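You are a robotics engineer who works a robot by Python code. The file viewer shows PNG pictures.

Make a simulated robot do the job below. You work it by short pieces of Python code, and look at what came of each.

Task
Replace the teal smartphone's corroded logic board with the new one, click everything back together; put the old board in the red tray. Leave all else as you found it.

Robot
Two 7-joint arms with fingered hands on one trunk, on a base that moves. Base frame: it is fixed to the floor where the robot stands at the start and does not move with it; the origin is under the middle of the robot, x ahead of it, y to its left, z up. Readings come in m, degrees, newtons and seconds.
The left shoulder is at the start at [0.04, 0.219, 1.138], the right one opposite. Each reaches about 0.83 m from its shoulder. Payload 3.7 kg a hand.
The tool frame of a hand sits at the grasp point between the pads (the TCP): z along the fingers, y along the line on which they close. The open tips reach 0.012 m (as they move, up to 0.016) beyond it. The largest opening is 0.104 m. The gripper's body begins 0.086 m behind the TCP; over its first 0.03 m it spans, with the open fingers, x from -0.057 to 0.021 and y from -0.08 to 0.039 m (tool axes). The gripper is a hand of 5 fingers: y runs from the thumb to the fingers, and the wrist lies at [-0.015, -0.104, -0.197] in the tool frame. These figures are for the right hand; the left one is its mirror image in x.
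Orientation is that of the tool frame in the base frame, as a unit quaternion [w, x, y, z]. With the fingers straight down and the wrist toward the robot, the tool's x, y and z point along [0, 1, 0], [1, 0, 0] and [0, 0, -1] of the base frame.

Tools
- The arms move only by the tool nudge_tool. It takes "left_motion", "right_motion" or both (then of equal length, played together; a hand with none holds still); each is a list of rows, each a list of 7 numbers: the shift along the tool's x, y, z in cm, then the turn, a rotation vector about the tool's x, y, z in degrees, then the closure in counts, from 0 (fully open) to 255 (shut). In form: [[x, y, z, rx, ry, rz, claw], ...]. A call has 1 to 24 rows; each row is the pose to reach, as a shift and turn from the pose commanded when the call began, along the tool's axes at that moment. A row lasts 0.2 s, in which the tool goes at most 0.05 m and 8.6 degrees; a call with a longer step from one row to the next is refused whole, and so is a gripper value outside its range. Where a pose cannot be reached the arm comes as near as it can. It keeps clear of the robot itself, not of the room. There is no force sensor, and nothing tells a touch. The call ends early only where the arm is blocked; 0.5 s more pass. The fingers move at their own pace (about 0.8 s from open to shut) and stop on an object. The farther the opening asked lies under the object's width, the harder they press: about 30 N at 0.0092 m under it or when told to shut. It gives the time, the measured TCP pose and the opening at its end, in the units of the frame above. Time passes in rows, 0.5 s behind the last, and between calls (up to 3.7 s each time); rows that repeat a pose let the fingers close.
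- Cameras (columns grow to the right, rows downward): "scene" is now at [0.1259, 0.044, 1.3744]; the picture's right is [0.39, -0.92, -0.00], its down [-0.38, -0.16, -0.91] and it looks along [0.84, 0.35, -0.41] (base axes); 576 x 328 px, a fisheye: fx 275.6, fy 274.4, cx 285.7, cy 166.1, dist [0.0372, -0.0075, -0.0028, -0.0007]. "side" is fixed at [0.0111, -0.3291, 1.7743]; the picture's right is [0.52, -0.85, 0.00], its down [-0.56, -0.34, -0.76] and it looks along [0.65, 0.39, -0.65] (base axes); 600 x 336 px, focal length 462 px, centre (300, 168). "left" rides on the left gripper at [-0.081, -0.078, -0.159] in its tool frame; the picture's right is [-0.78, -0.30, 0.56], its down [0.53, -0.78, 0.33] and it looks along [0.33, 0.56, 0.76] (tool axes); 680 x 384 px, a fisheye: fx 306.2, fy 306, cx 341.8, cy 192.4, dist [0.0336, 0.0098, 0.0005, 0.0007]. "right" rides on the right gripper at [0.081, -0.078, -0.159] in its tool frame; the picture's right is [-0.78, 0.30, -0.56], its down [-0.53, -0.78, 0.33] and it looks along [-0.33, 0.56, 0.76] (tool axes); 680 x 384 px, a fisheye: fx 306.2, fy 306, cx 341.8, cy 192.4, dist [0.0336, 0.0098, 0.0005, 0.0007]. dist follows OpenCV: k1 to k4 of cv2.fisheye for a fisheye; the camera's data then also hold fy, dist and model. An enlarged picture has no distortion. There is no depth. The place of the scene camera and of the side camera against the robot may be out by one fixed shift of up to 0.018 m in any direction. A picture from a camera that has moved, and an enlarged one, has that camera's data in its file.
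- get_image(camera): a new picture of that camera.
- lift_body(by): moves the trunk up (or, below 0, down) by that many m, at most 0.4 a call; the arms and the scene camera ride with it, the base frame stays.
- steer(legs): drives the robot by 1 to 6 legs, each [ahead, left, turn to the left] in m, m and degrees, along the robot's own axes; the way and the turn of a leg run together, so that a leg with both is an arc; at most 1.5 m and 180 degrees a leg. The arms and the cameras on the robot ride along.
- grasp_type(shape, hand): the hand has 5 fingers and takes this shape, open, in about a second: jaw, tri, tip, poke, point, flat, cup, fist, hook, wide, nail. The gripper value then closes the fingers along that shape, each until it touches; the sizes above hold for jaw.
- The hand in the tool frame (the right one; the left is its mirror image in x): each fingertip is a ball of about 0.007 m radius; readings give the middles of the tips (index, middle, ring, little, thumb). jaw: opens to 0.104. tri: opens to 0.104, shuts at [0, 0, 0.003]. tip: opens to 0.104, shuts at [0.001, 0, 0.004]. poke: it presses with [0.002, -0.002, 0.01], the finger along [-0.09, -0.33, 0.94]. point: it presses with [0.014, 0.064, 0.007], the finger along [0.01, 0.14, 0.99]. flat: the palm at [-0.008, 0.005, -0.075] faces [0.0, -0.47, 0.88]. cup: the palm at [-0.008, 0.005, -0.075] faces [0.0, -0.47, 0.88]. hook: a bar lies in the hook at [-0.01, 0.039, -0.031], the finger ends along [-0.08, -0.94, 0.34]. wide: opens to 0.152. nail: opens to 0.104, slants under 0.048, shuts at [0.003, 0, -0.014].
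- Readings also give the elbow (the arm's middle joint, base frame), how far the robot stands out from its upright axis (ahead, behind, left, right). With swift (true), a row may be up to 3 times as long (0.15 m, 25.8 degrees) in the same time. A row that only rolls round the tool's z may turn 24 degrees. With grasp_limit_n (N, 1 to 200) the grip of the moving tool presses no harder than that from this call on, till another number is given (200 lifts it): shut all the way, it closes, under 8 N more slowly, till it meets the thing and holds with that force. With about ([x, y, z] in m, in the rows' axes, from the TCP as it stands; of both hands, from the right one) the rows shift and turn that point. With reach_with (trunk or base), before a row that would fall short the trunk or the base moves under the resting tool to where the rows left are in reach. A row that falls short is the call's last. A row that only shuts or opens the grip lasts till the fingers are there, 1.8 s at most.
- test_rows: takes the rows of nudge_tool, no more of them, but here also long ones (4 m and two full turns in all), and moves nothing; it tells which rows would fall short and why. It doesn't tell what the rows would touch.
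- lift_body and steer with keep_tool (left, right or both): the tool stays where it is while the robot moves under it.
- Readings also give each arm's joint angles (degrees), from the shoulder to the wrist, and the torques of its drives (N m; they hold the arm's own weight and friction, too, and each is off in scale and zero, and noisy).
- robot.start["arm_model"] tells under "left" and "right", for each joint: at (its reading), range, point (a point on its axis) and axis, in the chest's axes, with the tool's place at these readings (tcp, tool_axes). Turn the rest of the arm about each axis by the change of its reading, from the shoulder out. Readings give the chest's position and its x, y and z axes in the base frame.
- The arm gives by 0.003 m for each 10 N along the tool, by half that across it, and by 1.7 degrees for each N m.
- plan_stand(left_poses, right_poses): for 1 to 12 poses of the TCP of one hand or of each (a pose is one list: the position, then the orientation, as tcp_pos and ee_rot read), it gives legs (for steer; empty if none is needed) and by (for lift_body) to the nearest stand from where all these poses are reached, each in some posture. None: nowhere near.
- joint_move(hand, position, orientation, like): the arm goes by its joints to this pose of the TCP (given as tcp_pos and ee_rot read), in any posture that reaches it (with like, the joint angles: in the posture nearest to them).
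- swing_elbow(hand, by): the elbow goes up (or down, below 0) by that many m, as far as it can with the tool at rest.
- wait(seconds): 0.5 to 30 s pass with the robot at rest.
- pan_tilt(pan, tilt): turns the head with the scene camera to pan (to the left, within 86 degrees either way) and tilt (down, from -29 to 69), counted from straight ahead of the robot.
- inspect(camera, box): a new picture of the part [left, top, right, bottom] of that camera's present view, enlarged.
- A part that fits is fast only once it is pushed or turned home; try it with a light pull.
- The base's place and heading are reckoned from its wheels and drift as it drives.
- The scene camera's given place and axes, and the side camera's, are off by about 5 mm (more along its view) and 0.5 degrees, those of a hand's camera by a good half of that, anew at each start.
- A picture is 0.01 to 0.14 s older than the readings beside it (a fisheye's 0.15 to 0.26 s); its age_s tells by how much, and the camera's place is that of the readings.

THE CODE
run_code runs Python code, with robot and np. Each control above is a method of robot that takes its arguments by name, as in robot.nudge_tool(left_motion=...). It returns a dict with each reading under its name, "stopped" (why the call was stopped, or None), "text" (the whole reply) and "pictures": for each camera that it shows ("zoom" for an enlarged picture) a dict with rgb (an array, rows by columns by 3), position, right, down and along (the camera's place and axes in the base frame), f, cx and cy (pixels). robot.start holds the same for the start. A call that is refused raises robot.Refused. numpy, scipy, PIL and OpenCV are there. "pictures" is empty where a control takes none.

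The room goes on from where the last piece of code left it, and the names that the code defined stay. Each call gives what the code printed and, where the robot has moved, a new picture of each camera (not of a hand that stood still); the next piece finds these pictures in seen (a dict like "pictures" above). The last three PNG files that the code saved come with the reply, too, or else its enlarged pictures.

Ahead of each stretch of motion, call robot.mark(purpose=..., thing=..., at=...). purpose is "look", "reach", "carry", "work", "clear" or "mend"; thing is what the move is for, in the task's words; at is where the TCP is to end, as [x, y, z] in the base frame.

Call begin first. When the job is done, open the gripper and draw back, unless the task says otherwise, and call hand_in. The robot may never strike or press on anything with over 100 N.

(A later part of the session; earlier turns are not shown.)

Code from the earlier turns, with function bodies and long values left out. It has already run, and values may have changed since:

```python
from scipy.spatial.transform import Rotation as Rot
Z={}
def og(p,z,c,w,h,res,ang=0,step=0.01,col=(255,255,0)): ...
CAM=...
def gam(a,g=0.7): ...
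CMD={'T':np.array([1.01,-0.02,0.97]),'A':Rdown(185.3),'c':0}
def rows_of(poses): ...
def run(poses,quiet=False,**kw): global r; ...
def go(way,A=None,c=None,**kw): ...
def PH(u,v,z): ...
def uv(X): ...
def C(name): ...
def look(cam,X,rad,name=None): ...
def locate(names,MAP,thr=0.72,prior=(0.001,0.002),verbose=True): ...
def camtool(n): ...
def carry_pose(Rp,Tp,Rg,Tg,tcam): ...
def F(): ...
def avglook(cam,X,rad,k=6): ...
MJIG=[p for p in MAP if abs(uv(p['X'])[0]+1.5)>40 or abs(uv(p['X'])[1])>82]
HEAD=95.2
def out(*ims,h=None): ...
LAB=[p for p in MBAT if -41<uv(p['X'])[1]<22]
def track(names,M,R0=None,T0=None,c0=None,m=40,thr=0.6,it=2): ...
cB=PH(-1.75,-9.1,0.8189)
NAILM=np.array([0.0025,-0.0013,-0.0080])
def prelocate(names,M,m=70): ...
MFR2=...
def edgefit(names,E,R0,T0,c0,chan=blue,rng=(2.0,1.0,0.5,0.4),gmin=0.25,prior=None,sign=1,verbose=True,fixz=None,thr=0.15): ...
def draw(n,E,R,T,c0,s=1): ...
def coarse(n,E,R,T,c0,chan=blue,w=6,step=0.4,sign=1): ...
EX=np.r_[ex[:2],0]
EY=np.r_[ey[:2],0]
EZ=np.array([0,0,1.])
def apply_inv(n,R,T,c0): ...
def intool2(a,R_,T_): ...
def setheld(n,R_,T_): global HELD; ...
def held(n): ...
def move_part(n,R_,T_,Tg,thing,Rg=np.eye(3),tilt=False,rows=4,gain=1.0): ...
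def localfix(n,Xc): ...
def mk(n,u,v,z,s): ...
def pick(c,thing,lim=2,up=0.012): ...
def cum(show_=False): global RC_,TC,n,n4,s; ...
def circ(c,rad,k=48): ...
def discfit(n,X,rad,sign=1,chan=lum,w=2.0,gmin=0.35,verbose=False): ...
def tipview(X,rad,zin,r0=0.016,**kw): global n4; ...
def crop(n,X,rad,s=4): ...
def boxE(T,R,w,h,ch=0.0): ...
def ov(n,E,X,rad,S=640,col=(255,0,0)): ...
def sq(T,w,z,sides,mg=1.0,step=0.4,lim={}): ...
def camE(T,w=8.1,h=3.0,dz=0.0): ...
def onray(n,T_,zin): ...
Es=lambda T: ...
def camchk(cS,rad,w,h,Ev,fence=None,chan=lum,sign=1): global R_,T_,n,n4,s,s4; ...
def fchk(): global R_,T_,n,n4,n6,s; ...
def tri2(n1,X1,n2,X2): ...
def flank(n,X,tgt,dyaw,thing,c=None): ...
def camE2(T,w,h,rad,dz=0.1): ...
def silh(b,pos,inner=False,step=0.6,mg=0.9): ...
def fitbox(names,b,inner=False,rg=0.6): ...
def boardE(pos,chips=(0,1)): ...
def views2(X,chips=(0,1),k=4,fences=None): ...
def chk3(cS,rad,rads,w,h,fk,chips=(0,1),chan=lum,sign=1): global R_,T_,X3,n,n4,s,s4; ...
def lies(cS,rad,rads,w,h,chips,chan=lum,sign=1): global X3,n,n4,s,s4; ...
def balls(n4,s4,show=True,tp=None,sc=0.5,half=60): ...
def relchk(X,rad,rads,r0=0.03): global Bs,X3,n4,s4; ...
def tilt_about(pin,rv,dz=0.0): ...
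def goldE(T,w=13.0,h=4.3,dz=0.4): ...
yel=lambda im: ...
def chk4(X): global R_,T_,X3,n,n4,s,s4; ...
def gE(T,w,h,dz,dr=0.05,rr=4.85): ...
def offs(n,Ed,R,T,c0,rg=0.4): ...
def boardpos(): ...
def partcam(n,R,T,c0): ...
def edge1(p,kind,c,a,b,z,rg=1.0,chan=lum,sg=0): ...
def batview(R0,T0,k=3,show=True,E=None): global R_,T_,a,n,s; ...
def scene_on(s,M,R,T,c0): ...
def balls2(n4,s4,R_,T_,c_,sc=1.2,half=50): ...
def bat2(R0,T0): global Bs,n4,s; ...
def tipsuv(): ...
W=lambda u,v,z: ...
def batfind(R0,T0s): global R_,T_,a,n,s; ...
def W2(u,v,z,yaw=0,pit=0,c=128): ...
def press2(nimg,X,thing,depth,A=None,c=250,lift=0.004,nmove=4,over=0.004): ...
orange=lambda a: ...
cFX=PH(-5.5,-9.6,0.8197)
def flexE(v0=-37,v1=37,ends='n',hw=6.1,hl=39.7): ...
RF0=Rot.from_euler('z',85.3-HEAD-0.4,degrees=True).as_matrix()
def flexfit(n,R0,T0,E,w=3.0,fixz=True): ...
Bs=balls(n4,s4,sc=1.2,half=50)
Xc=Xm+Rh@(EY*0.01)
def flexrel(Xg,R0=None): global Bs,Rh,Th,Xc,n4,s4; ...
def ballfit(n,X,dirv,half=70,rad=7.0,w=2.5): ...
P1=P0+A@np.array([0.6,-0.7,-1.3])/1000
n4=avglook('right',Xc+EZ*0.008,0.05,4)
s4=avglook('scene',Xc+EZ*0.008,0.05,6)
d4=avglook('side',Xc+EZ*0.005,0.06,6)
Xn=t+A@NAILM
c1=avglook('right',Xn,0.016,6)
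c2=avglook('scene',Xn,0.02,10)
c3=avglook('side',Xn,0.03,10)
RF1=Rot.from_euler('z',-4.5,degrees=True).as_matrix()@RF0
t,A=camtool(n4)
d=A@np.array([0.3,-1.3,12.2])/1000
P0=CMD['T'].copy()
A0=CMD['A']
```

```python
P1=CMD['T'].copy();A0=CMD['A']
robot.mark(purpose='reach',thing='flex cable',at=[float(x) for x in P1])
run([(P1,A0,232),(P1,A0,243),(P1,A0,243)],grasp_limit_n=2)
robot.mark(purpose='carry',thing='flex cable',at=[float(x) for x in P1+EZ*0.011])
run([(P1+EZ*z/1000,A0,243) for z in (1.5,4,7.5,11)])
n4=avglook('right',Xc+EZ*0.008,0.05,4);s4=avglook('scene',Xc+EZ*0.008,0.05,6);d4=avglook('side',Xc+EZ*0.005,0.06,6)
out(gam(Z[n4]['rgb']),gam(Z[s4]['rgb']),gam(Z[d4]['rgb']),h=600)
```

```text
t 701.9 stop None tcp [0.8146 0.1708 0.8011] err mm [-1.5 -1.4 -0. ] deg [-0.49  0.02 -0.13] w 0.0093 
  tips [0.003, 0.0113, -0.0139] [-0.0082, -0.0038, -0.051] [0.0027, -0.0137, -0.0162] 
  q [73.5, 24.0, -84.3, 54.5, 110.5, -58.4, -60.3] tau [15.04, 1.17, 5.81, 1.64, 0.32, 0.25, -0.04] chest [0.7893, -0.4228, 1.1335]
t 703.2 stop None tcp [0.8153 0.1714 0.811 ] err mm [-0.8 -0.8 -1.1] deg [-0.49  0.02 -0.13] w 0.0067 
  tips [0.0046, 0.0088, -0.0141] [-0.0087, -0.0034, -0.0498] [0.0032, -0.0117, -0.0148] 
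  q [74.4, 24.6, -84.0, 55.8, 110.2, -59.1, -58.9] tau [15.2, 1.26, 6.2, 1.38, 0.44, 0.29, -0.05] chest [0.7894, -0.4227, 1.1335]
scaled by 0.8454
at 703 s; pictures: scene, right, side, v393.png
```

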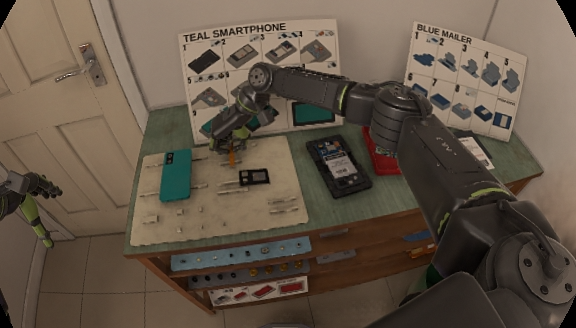

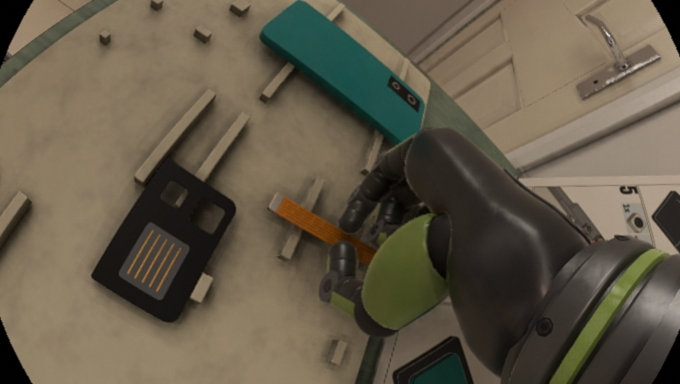

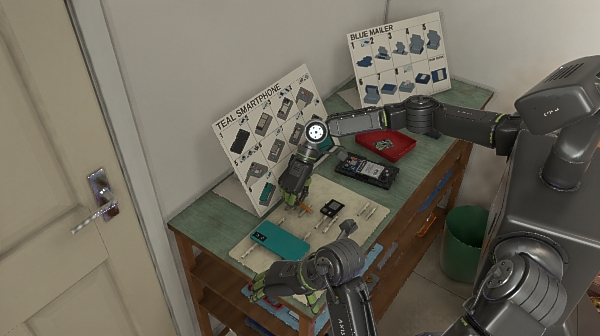

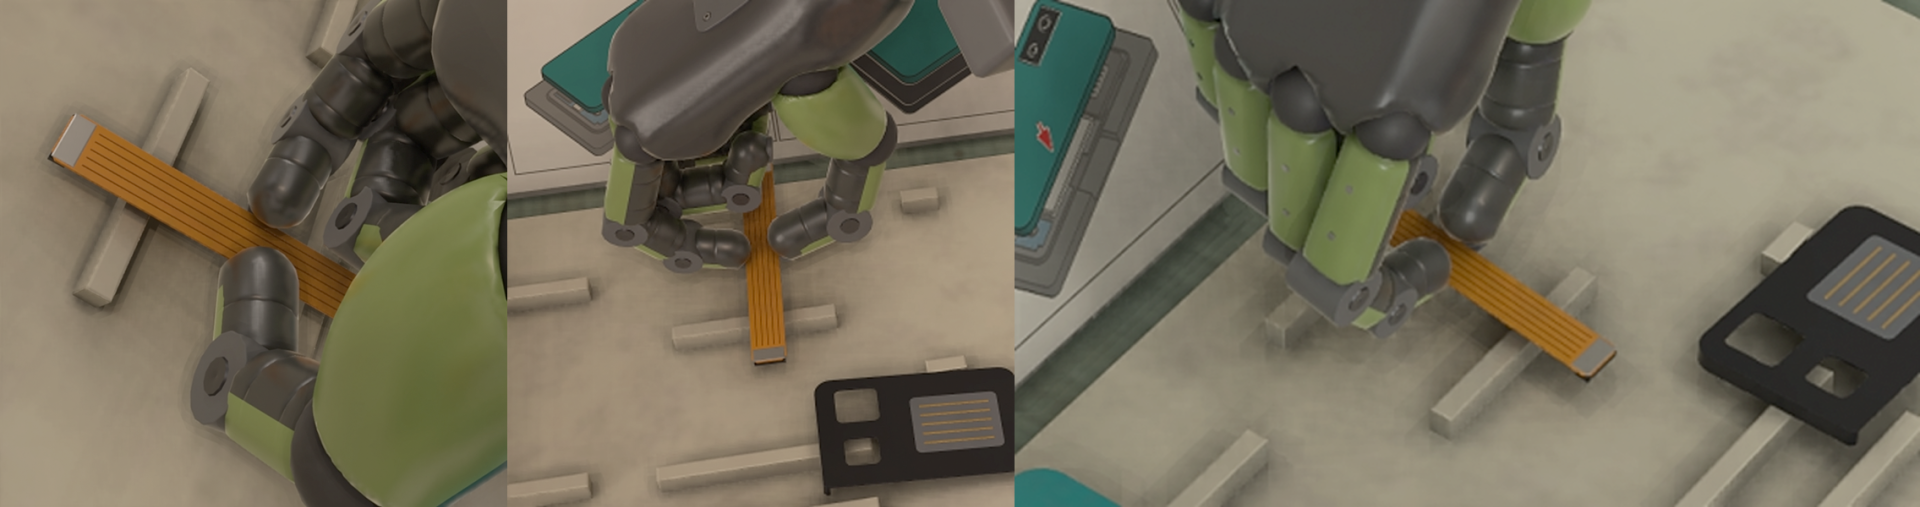

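```python
def flexjoint(names,R0,T0,Es,prior=None):
    R,T=R0,T0
    E=Es[0]
    return edgefit(names,E,R,T,cFX,orange,(1.5,0.8,0.5,0.4),0.1,prior=prior)
t,A=camtool(n4)
for tl in (0,5,10,15):
    R0=Rot.from_rotvec(RF0@EX*np.radians(tl)).as_matrix()@RF0;T0=t+A@np.array([3.5,-1.5,-9.5])/1000
    E=flexE(-37,-8)+flexE(9,22,'');T1=coarse(n4,E,R0,T0,cFX,orange,4,0.4)
    R_,T_=edgefit([n4],E,R0,T1,cFX,orange,(2,1.2,0.8,0.5,0.4),0.1,prior=20,fixz=T0[2])
    print(tl,'in tool',np.round(A.T@(T_-t)*1000,2),'v',np.round(A.T@R_@EY,3),'u',np.round(A.T@R_@EX,3))
c1=avglook('right',T_,0.016,6);c3=avglook('side',T_,0.035,10)
out(draw(n4,E,R_,T_,cFX),ov(c1,[],T_,0.014),draw(s4,flexE(-37,37,'nf'),R_,T_,cFX),h=620)
out(gam(Z[d4]['rgb']),gam(Z[c3]['rgb']),h=620)
```

```text
edgefit 136 pts, inl 132 centre [-243.1  109.7  820.9] moved [-237.6  119.3    1.2] rot [ 7.  -2.  -9.5] res 0.017
0 in tool [ 4.16 -1.42 -9.5 ] v [-0.991 -0.037 -0.131] u [ 0.04  -0.999 -0.021]
edgefit 136 pts, inl 132 centre [-243.1  109.7  820.9] moved [-237.6  119.3    1.2] rot [ 7.  -2.  -9.5] res 0.017
5 in tool [ 4.16 -1.42 -9.5 ] v [-0.991 -0.037 -0.131] u [ 0.04  -0.999 -0.021]
edgefit 136 pts, inl 132 centre [-243.1  109.7  820.9] moved [-237.6  119.3    1.2] rot [ 7.  -2.  -9.5] res 0.016
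10 in tool [ 4.16 -1.42 -9.5 ] v [-0.991 -0.037 -0.131] u [ 0.04  -0.999 -0.021]
edgefit 136 pts, inl 132 centre [-243.1  109.7  820.9] moved [-237.6  119.3    1.2] rot [ 7.  -2.  -9.5] res 0.016
15 in tool [ 4.16 -1.42 -9.5 ] v [-0.991 -0.037 -0.131] u [ 0.04  -0.999 -0.021]
scaled by 0.8672
at 703 s; pictures: v394.png, v395.png
```

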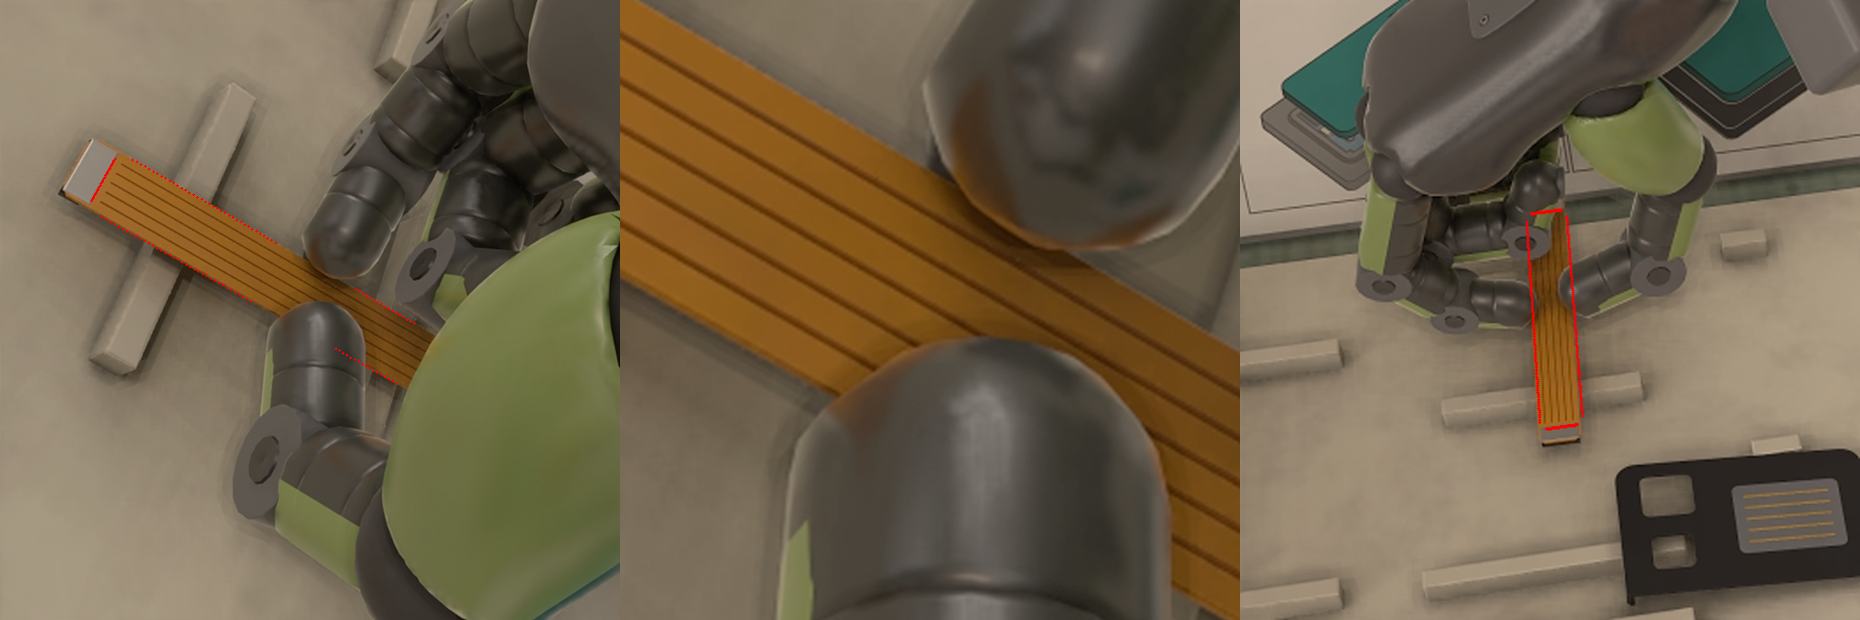

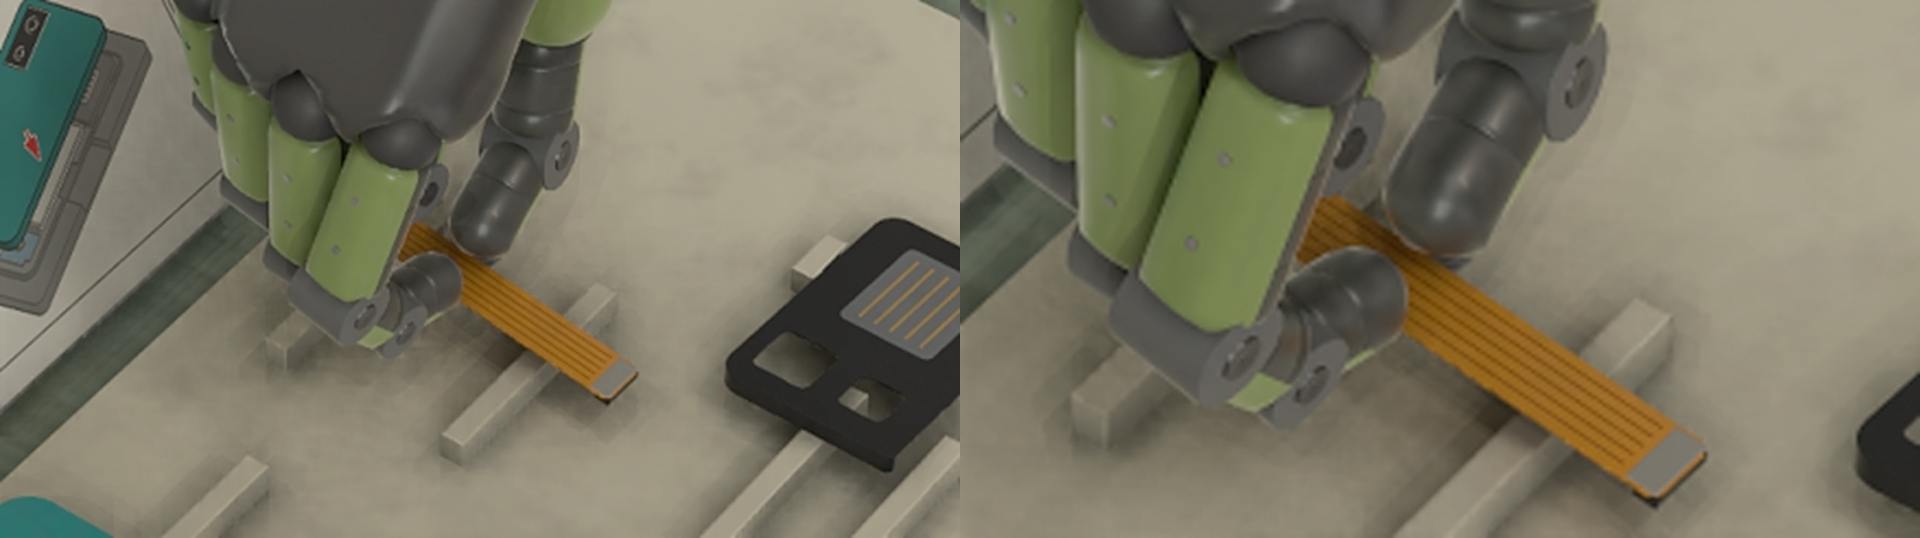

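```python
setheld(n4,R_,T_);t,A=camtool(n4)
vv=R_@EY;yw=np.degrees(np.arctan2(vv[1],vv[0]))-HEAD;print(yw)
Rg=Rot.from_euler('z',-yw,degrees=True).as_matrix()@R_
P,A2=carry_pose(R_,T_,Rg,cFX+(EX*0.8-EY*0.5+EZ*11)/1000,t);print(P)
robot.mark(purpose='carry',thing='flex cable',at=[float(x) for x in P])
P0=CMD['T'].copy()
go([[P0[0]+0.004,P0[1]-0.002,0.838],[P[0]-0.006,P[1]+0.003,0.842],P],A2,n=24,rad=0.016,rot=(0.15,0.85))
a=look('right',PH(0,-5,0.82),0.11);n=avglook('right',PH(-5,-20,0.82),0.055,4);n0=avglook('right',PH(0,35,0.816),0.05,3);s=avglook('scene',PH(-5,-9,0.82),0.065,6)
out(gam(Z[n]['rgb']),gam(Z[s]['rgb']),h=800)
```

```text
-9.439775402325068
[1.0603 0.0659 0.8219]
t 708.9 stop None tcp [1.0589 0.0655 0.8209] err mm [-1.4 -0.4 -1. ] deg [0.15 0.33 0.07] w 0.0062 
  tips [0.0042, 0.0101, -0.0145] [-0.0087, -0.0044, -0.0481] [0.0031, -0.0112, -0.0149] 
  q [66.8, 63.6, -79.2, 80.8, 119.2, -69.6, -82.5] tau [9.78, 4.59, 6.8, 1.4, 0.47, 0.08, 0.0] chest [0.79, -0.422, 1.1392]
at 709 s; pictures: scene, right, side, v396.png
```

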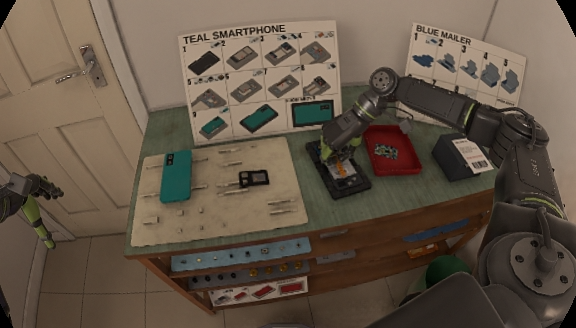

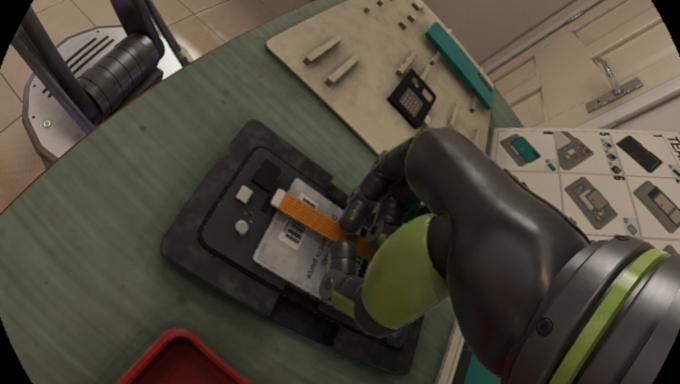

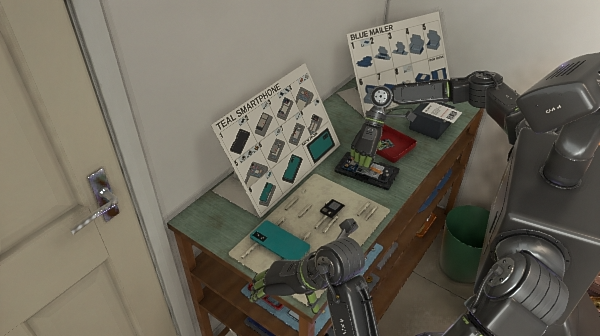

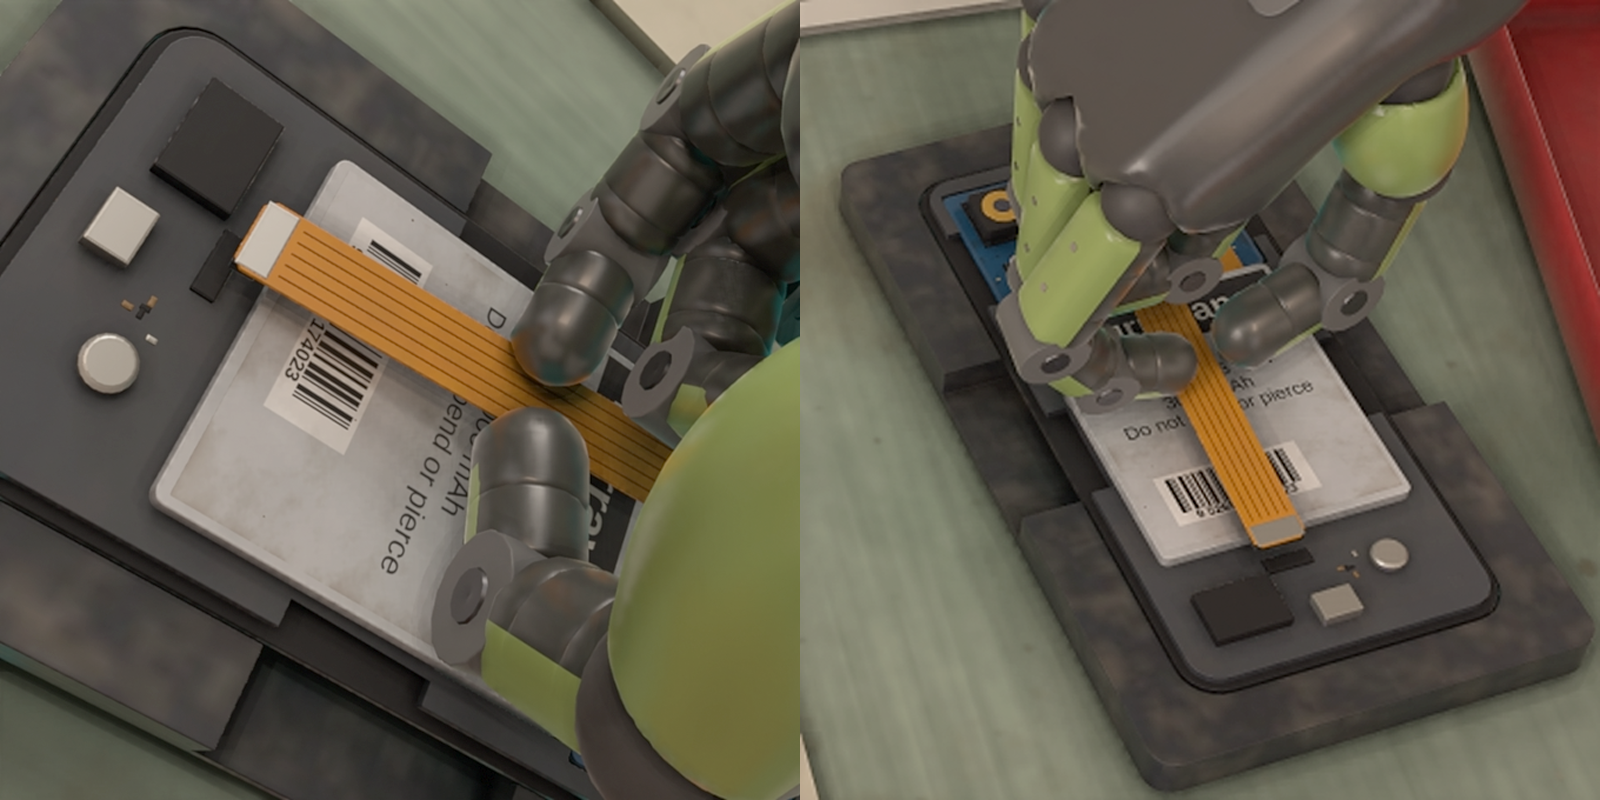

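```python
def loc2(k=4):
    global a,n,s,n0
    a=look('right',PH(0,-5,0.82),0.11);n=avglook('right',PH(-5,-25,0.82),0.055,k);n0=avglook('right',PH(0,35,0.816),0.05,2);s=avglook('scene',PH(-5,-15,0.82),0.065,k+2)
    prelocate([a,n],MJIG+MFR2);locate([a,n,n0],MJIG+MFR2,0.62,prior=(0.003,0.002))
    scene_on(s,MJIG+MFR2,np.eye(3),cB,cB)
loc2()
Rb,Tb=track([n],LAB,np.eye(3),cB,cB);track([n,s],LAB,np.eye(3),cB,cB)
out(og(C(n),0.8169,PH(-5,-55,0.8169),0.06,0.04,0.00007,HEAD,0.005),og(C(s),0.8169,PH(-5,-55,0.8169),0.06,0.04,0.00007,HEAD,0.005))
R_,T_=held(n);E=flexE(-37,-8)+flexE(9,16,'')
T1=coarse(n,E,R_,T_,cFX,orange,2,0.4);R_,T_=edgefit([n],E,R_,T1,cFX,orange,(1.2,0.8,0.5,0.4),0.1,prior=20,fixz=T_[2])
R2,T2=edgefit([n,s],E,R_,T_,cFX,orange,(1.5,1.0,0.6,0.5),0.1,prior=20);intool2(n,R2,T2)
out(draw(n,E,R2,T2,cFX),draw(s,E,R2,T2,cFX),h=700)
```

```text
locate right 27 patches; offset [ 0.73 -0.27  0.44 -0.3   1.62 -0.44] median res 0.59
scene on 37 [ 0.02 -0.09  0.  ] [0.18 0.36 0.  ]
track 7 obs; centre [ -1.6  -9.2 819.2] moved [ 0.1 -0.1  0.3] rot [ 0.2 -0.1 -0.1] res 0.1
track 16 obs; centre [ -1.7  -9.1 819. ] moved [0.  0.  0.1] rot [ 0.3 -0.1  0. ] res 0.1
edgefit 117 pts, inl 113 centre [ -8.3  -7.7 830.5] moved [-2.8  1.9 10.8] rot [ 7.4 -0.9 -0.3] res 0.015
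edgefit 224 pts, inl 189 centre [ -8.   -7.8 830.9] moved [-2.5  1.8 11.2] rot [ 7.3 -1.3 -0.3] res 0.026
centre in tool [ 4.33  1.03 -9.92] u axis [ 0.045 -0.999 -0.027] v axis [-0.991 -0.041 -0.124]
at 709 s; pictures: v397.png, v398.png
```

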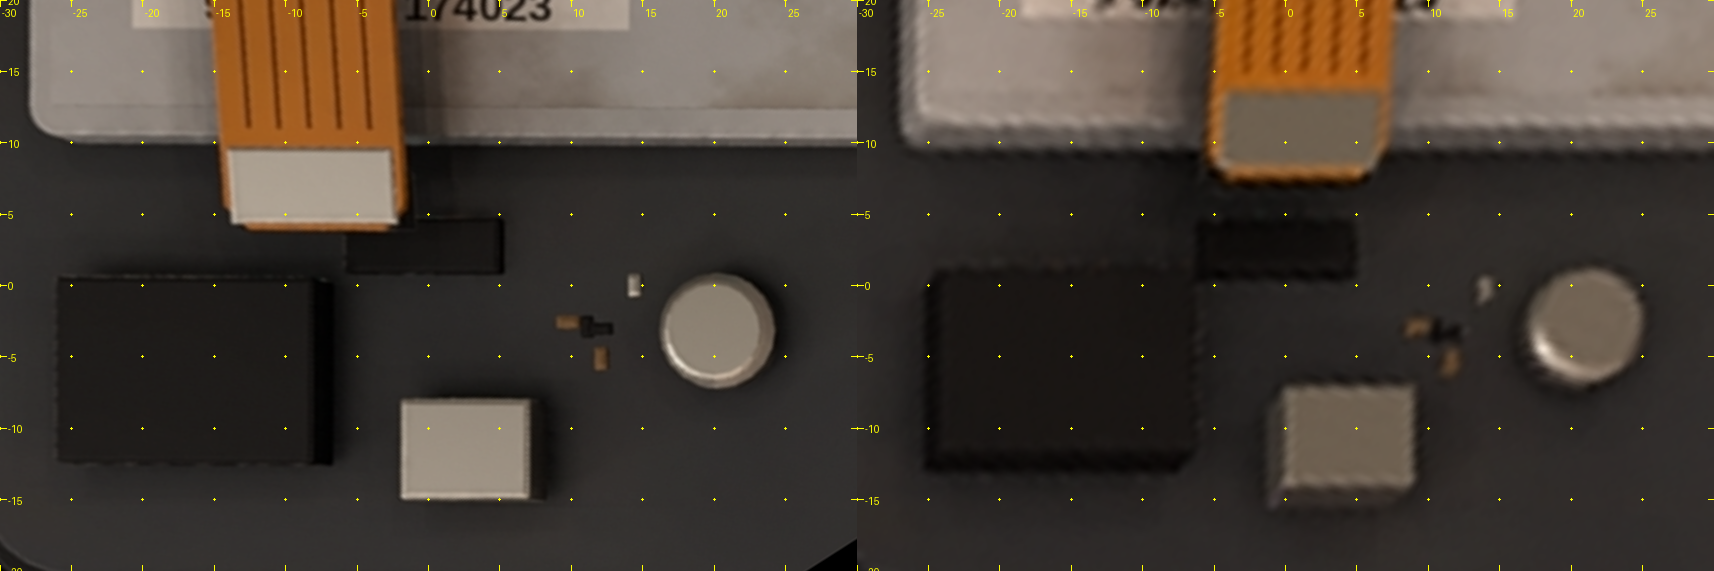

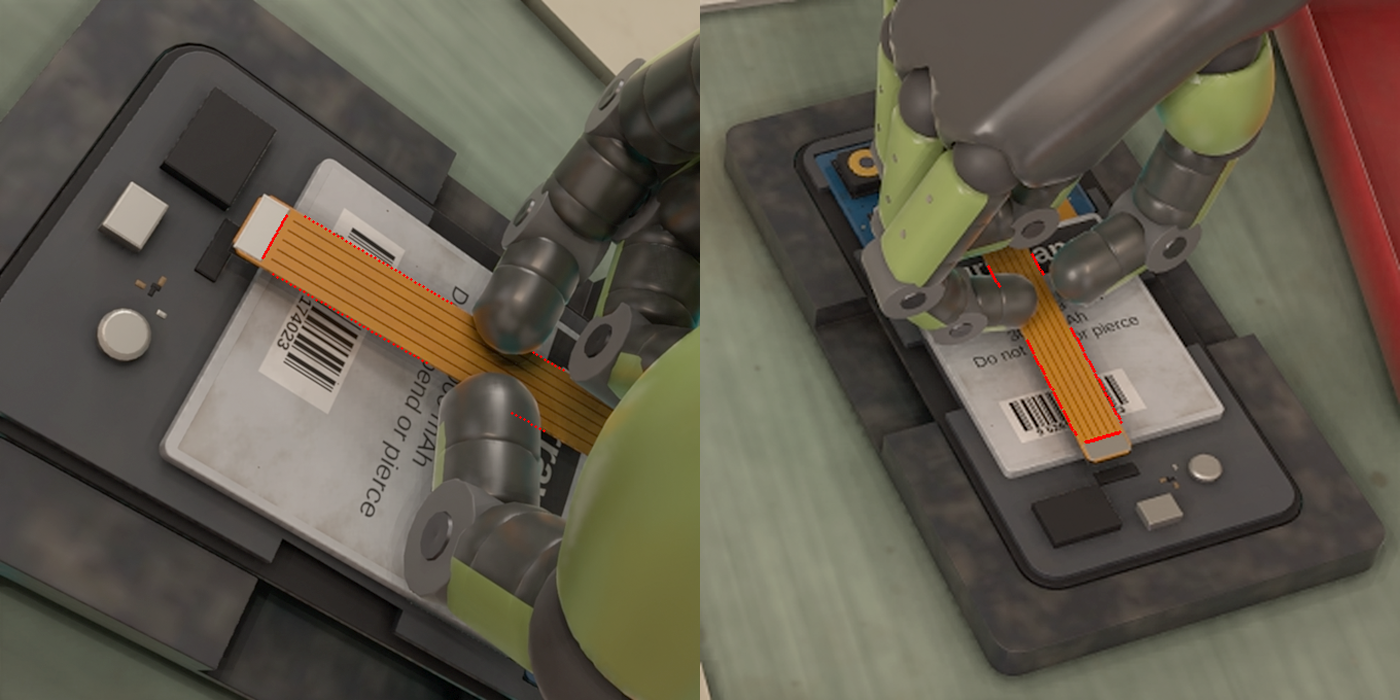

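```python
for k in ('z167','z168'): print(k,CAM[k],Z[k]['f'],Z[k]['position'])
ks=[k for k in Z if isinstance(k,str) and k[1:].isdigit() and 130<int(k[1:])<170]
print([(k,CAM[k][:2],round(Z[k]['f']),np.round(Z[k]['position'],3).tolist()) for k in ks])
out(gam(Z['z167']['rgb']),gam(Z['z168']['rgb']),h=700)
```

```text
z167 right 450.0 [ 1.1436 -0.0056  0.9697]
z168 right 1457.9 [ 1.1436 -0.0056  0.9697]
[('f131', 'si', 462, [0.011, -0.329, 1.774]), ('z132', 'si', 2222, [0.011, -0.329, 1.774]), ('f133', 'ri', 306, [0.951, 0.008, 1.026]), ('z134', 'ri', 1035, [0.951, 0.008, 1.026]), ('f135', 'sc', 276, [0.812, -0.315, 1.326]), ('z136', 'sc', 2149, [0.812, -0.315, 1.326]), ('f137', 'si', 462, [0.011, -0.329, 1.774]), ('z138', 'si', 2261, [0.011, -0.329, 1.774]), ('z139', 'sc', 1717, [0.812, -0.315, 1.326]), ('z140', 'sc', 2149, [0.812, -0.315, 1.326]), ('z141', 'si', 5003, [0.011, -0.329, 1.774]), ('f142', 'ri', 306, [1.147, -0.008, 0.982]), ('z143', 'ri', 486, [1.147, -0.008, 0.982]), ('z144', 'ri', 1464, [1.147, -0.008, 0.982]), ('f145', 'sc', 276, [0.813, -0.315, 1.326]), ('z146', 'sc', 1717, [0.813, -0.315, 1.326]), ('z147', 'sc', 2149, [0.813, -0.315, 1.326]), ('z148', 'ri', 1956, [1.147, -0.008, 0.982]), ('f149', 'ri', 306, [1.144, -0.007, 0.97]), ('z150', 'ri', 452, [1.144, -0.007, 0.97]), ('z151', 'ri', 1447, [1.144, -0.007, 0.97]), ('f152', 'ri', 306, [1.144, -0.007, 0.97]), ('z153', 'ri', 452, [1.144, -0.007, 0.97]), ('z154', 'ri', 1448, [1.144, -0.007, 0.97]), ('f155', 'sc', 276, [0.812, -0.315, 1.326]), ('z156', 'sc', 1717, [0.812, -0.315, 1.326]), ('z157', 'sc', 2149, [0.812, -0.315, 1.326]), ('z158', 'ri', 1954, [1.144, -0.007, 0.97]), ('f159', 'ri', 306, [1.145, -0.007, 0.97]), ('z160', 'ri', 456, [1.145, -0.007, 0.97]), ('z161', 'ri', 1472, [1.145, -0.007, 0.97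]), ('f162', 'sc', 276, [0.812, -0.316, 1.326]), ('z163', 'sc', 1717, [0.812, -0.316, 1.326]), ('z164', 'sc', 2149, [0.812, -0.316, 1.326]), ('z165', 'ri', 1977, [1.145, -0.007, 0.97]), ('f166', 'ri', 306, [1.144, -0.006, 0.97]), ('z167', 'ri', 450, [1.144, -0.006, 0.97]), ('z168', 'ri', 1458, [1.144, -0.006, 0.97]), ('f169', 'sc', 276, [0.812, -0.315, 1.326])]
at 709 s; pictures: v399.png
```

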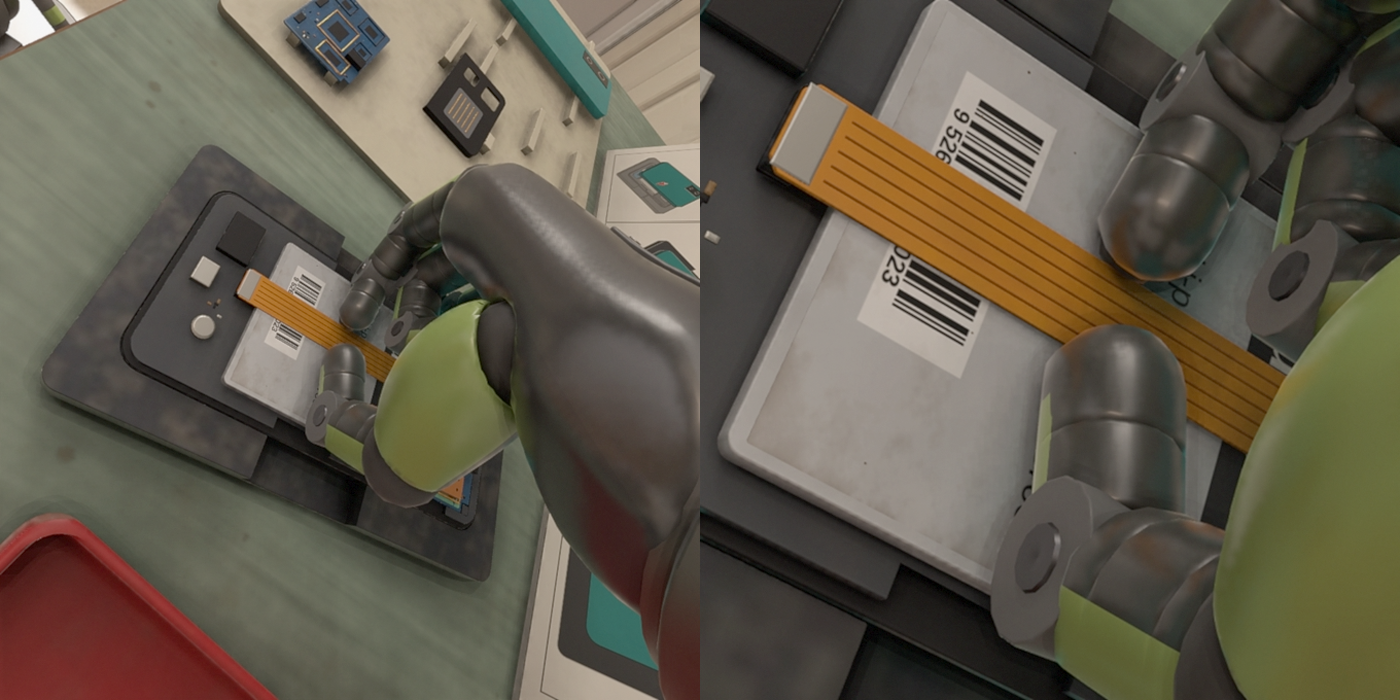

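```python
R0=Rot.from_euler('z',1.9,degrees=True).as_matrix();T0=np.array([1.0584,0.0649,cFX[2]])
for grp in (['z143','z144'],['z146','z147']):
    Rj,Tj=track(grp,MJIG+MFR2,R0,T0,cFX,it=3)
    if CAM[grp[0]]=='scene': Tj=Tj.copy()
    apply_inv(grp[0],Rj,Tj,cFX)
scene_on('z146',MJIG+MFR2,np.eye(3),cB,cB)
E=flexE(-37,-8)+flexE(9,16,'')
for nm in (['z144'],['z146'],['z144','z146']):
    edgefit(nm,E,np.eye(3),cFX,cFX,orange,(1.5,1.0,0.6,0.5),0.1,prior=0.01,fixz=cFX[2] if len(nm)==1 else None)
track(['z144','z146'],LAB,np.eye(3),cB,cB)
out(og(C('z144'),0.8197,PH(-5,-45,0.8197),0.05,0.04,0.00007,HEAD,0.005),og(C('z146'),0.8197,PH(-5,-10,0.8197),0.07,0.11,0.00019,HEAD,0.005))
```

```text
track 27 obs; centre [ -5.5  -6.4 819.4] moved [ 0.   3.2 -0.3] rot [-0.2 -0.3  1.9] res 0.25
track 69 obs; centre [ -5.3  -6.2 819.2] moved [ 0.2  3.4 -0.5] rot [-0.   0.1  1.9] res 0.3
scene on 34 [ 0.01 -0.08  0.  ] [0.14 0.14 0.  ]
edgefit 120 pts, inl 118 centre [ -5.5  -8.7 819.7] moved [0.  0.9 0. ] rot [ 0.  -0.  -0.2] res 0.016
edgefit 119 pts, inl 79 centre [ -5.7  -8.6 819.7] moved [-0.2  1.   0. ] rot [-0.   0.   0.2] res 0.07
edgefit 237 pts, inl 197 centre [ -5.6  -8.7 819.4] moved [-0.1  0.9 -0.3] rot [-0.4  0.   0. ] res 0.043
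track 19 obs; centre [ -1.8  -8.8 819. ] moved [-0.1  0.3  0.1] rot [0.1 0.4 0.3] res 0.2
at 709 s; pictures: v400.png
```

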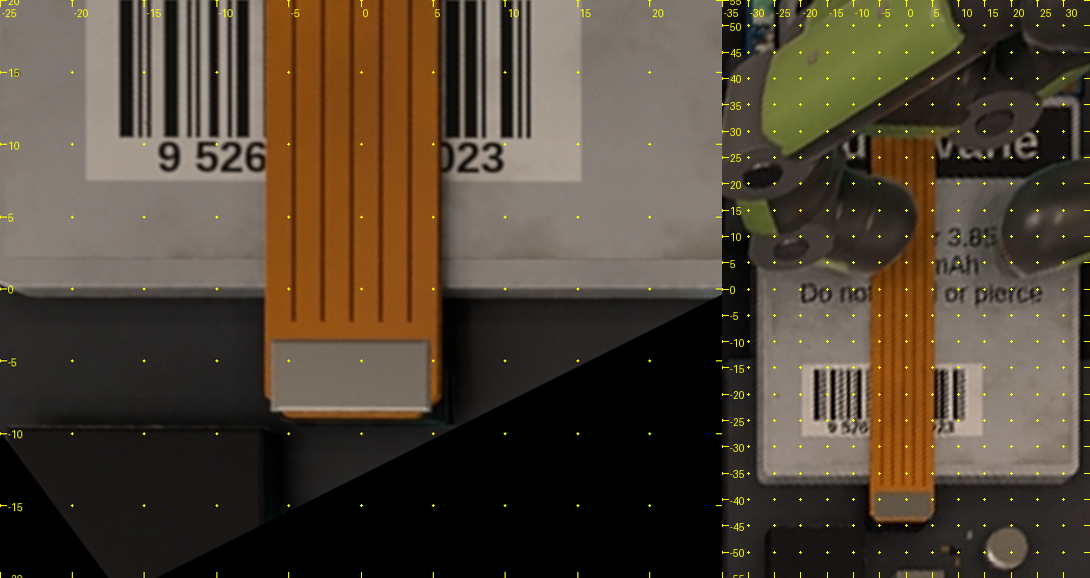

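```python
cFXs=PH(-5.5,-8.8,0.8195);setheld(n,R2,T2)
Rg=Rot.from_euler('z',0.3,degrees=True).as_matrix()@R2
move_part(n,R2,T2,cFXs+EZ*0.0072,'flex cable',Rg=Rg,tilt=True,gain=0.9);F()
def flexchk(R0=None,T0=None,E=None,show=True):
    global R2,T2
    loc2()
    if R0 is None: R0,T0=held(n)
    E=flexE(-37,-8)+flexE(9,16,'') if E is None else E
    T1=coarse(n,E,R0,T0,cFX,orange,2,0.4);R1,T1=edgefit([n],E,R0,T1,cFX,orange,(2,1.2,0.8,0.5,0.4),0.1,prior=20,fixz=T0[2],verbose=False)
    R2,T2=edgefit([n,s],E,R1,T1,cFX,orange,(1.5,1.0,0.6,0.5),0.1,prior=20);intool2(n,R2,T2)
    print('centre',np.round(uv(T2)-uv(cFXs),2),'near plug',np.round(uv(T2+R2@(EY*-0.0425-EZ*0.0026))-uv(cFXs+EY*-0.0425-EZ*0.0026),2),'far plug',np.round(uv(T2+R2@(EY*0.0425-EZ*0.0026))-uv(cFXs+EY*0.0425-EZ*0.0026),2))
    if show: out(draw(n,E,R2,T2,cFX),draw(s,E,R2,T2,cFX),h=750)
flexchk()
```

```text
t 710.2 stop None tcp [1.06   0.0642 0.8174] err mm [-2.6 -0.9 -0.3] deg [-0.02  0.32 -0.23] w 0.0062 
  tips [0.0042, 0.0101, -0.0145] [-0.0087, -0.0044, -0.0481] [0.0031, -0.0112, -0.0149] 
  q [66.2, 63.8, -79.1, 80.9, 119.3, -69.3, -83.0] tau [9.46, 4.66, 6.85, 1.14, 0.51, 0.08, -0.05] chest [0.7901, -0.422, 1.1392]
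  F [-0.3  0.2 -0.4]
locate right 26 patches; offset [ 1.03 -0.81  1.57  0.38  0.27 -0.02] median res 0.40
scene on 34 [0.02 0.01 0.  ] [0.19 0.19 0.  ]
edgefit 233 pts, inl 176 centre [ -7.2  -9.3 827.5] moved [-1.7  0.3  7.8] rot [ 7.3  0.4 -0.2] res 0.055
centre in tool [ 4.23  1.35 -9.24] u axis [ 0.043 -0.999  0.002] v axis [-0.991 -0.042 -0.123]
centre [-1.7 -0.5  8. ] near plug [-1.9  0.1  2.7] far plug [-1.6 -0.5 13.4]
at 710 s; pictures: scene, right, side, v401.png
```

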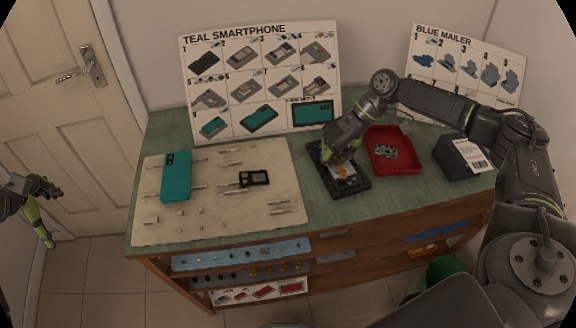

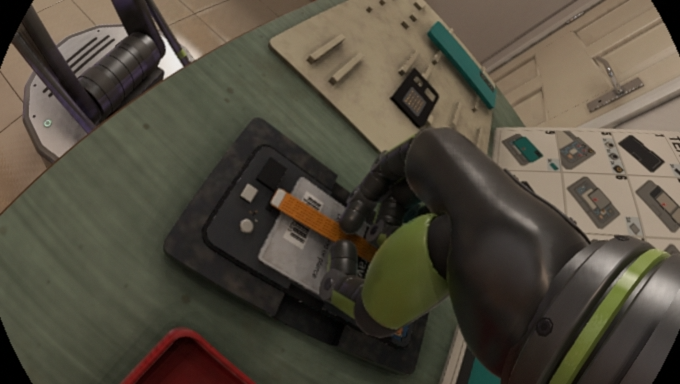

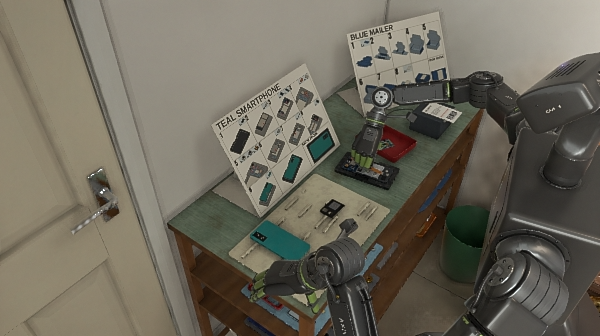

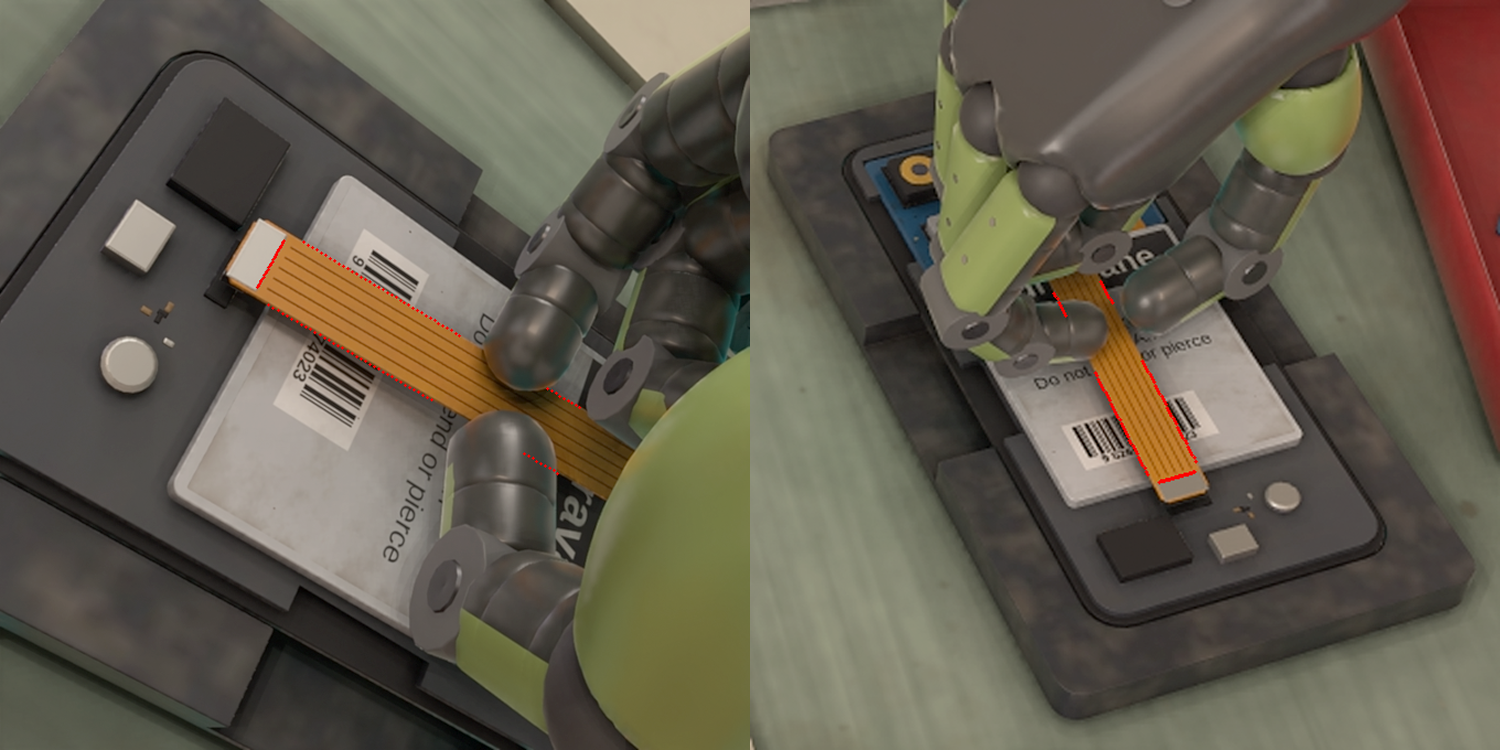

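```python
P0=CMD['T'].copy();A0=CMD['A'].copy()
robot.mark(purpose='carry',thing='flex cable',at=[float(x) for x in W2(1.6,0.1,-1.6)[0]])
run([W2(1.6,0.1,-0.4,0.2,0,243),W2(1.6,0.1,-1.6,0.2,0,243)]);F()
flexchk()
```

```text
t 710.8 stop None tcp [1.0621 0.0634 0.8167] err mm [-2.1 -1.9  0.6] deg [0.14 0.49 0.06] w 0.0062 
  tips [0.0042, 0.0101, -0.0145] [-0.0087, -0.0044, -0.0481] [0.0031, -0.0112, -0.0149] 
  q [66.1, 63.6, -79.0, 80.2, 119.4, -69.9, -83.9] tau [9.52, 5.69, 6.82, 1.31, 0.53, 0.09, -0.03] chest [0.79, -0.4219, 1.1392]
  F [-0.1  0.2 -0. ]
locate right 27 patches; offset [ 2.29 -1.02  1.75 -2.28  4.13  1.05] median res 0.54
scene on 36 [ 0.03 -0.02  0.  ] [0.31 0.22 0.  ]
edgefit 238 pts, inl 205 centre [ -5.8  -8.9 826.6] moved [-0.3  0.7  6.9] rot [7.1 0.1 0.1] res 0.037
centre in tool [ 4.25  1.3  -9.35] u axis [ 0.04  -0.999 -0.004] v axis [-0.992 -0.039 -0.12 ]
centre [-0.3 -0.1  7.1] near plug [-0.2  0.6  1.8] far plug [-0.4 -0.1 12.4]
at 711 s; pictures: scene, side, v402.png
```

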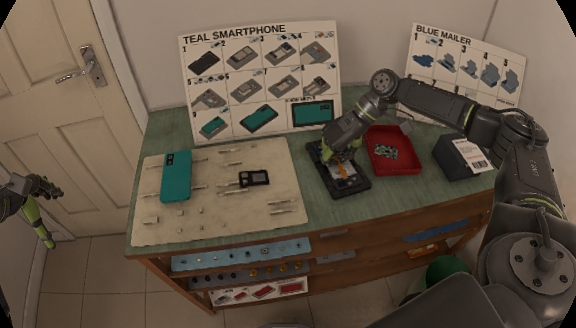

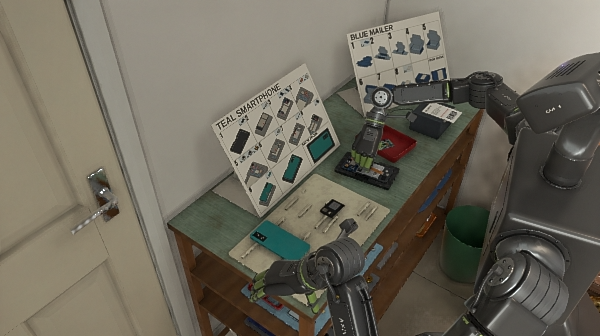

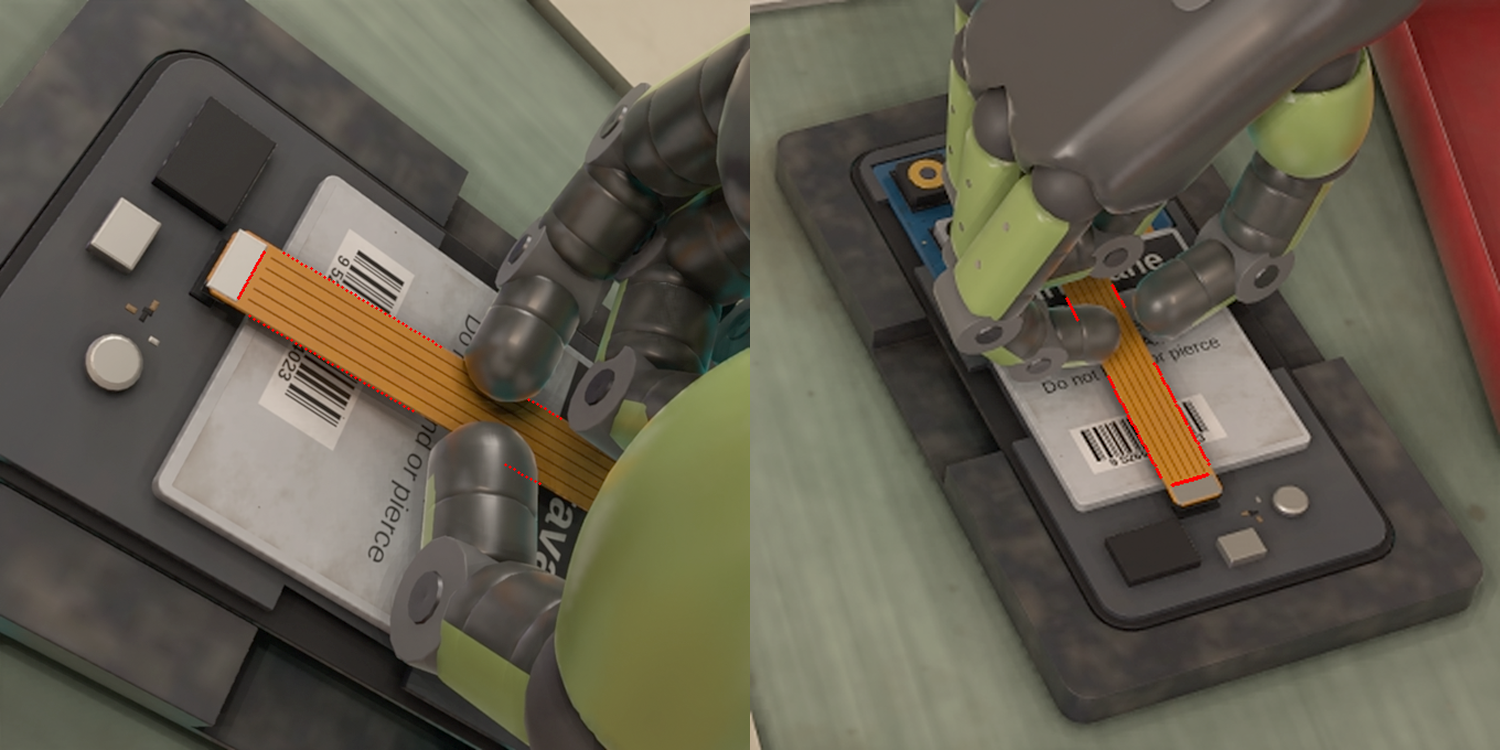

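```python
setheld(n,R2,T2);t,A=camtool(n);ps=[]
for f in (0.2,0.55,0.85,1.0):
    Rg=Rot.from_rotvec(Rot.from_matrix(R2).as_rotvec()*(1-f)).as_matrix()
    P,A2=carry_pose(R2,T2,Rg,T2+(cFXs+EZ*0.0021-T2)*f,t);ps.append((P,A2,243))
print(robot.test_rows(right_motion=rows_of(ps))['text'][:300])
robot.mark(purpose='carry',thing='flex cable',at=[float(x) for x in ps[-1][0]])
run(ps);F()
flexchk()
```

```text
every row is in reach
right fingertips at the last pose, as now bent (base frame): [[1.053, 0.06, 0.825], [1.066, 0.079, 0.857], [1.067, 0.096, 0.862], [1.067, 0.108, 0.867], [1.074, 0.063, 0.825]]
t 711.9 stop None tcp [1.0639 0.0636 0.8098] err mm [-0.6 -0.6 -0.9] deg [-0.11  0.04  0.19] w 0.0062 
  tips [0.0042, 0.0101, -0.0145] [-0.0087, -0.0044, -0.0481] [0.0031, -0.0112, -0.0149] 
  q [67.1, 58.7, -79.8, 72.2, 120.4, -77.1, -82.4] tau [10.98, 4.75, 6.3, 1.22, 0.53, -0.17, 0.03] chest [0.79, -0.4219, 1.1392]
  F [ 0.3 -0.8  0.7]
locate right 25 patches; offset [-1.61 -1.72  0.71 -2.39 12.57 -8.49] median res 0.49
scene on 37 [ 0.01 -0.06  0.  ] [0.33 0.26 0.  ]
edgefit 241 pts, inl 178 centre [ -5.1  -8.9 821.2] moved [0.4 0.7 1.5] rot [ 1.1 -1.1  0.9] res 0.044
centre in tool [ 4.19  1.37 -9.62] u axis [ 0.034 -0.999 -0.022] v axis [-0.991 -0.031 -0.13 ]
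centre [ 0.4 -0.1  1.7] near plug [ 1.1 -0.1  0.9] far plug [-0.2 -0.1  2.5]
at 712 s; pictures: scene, right, side, v403.png
```

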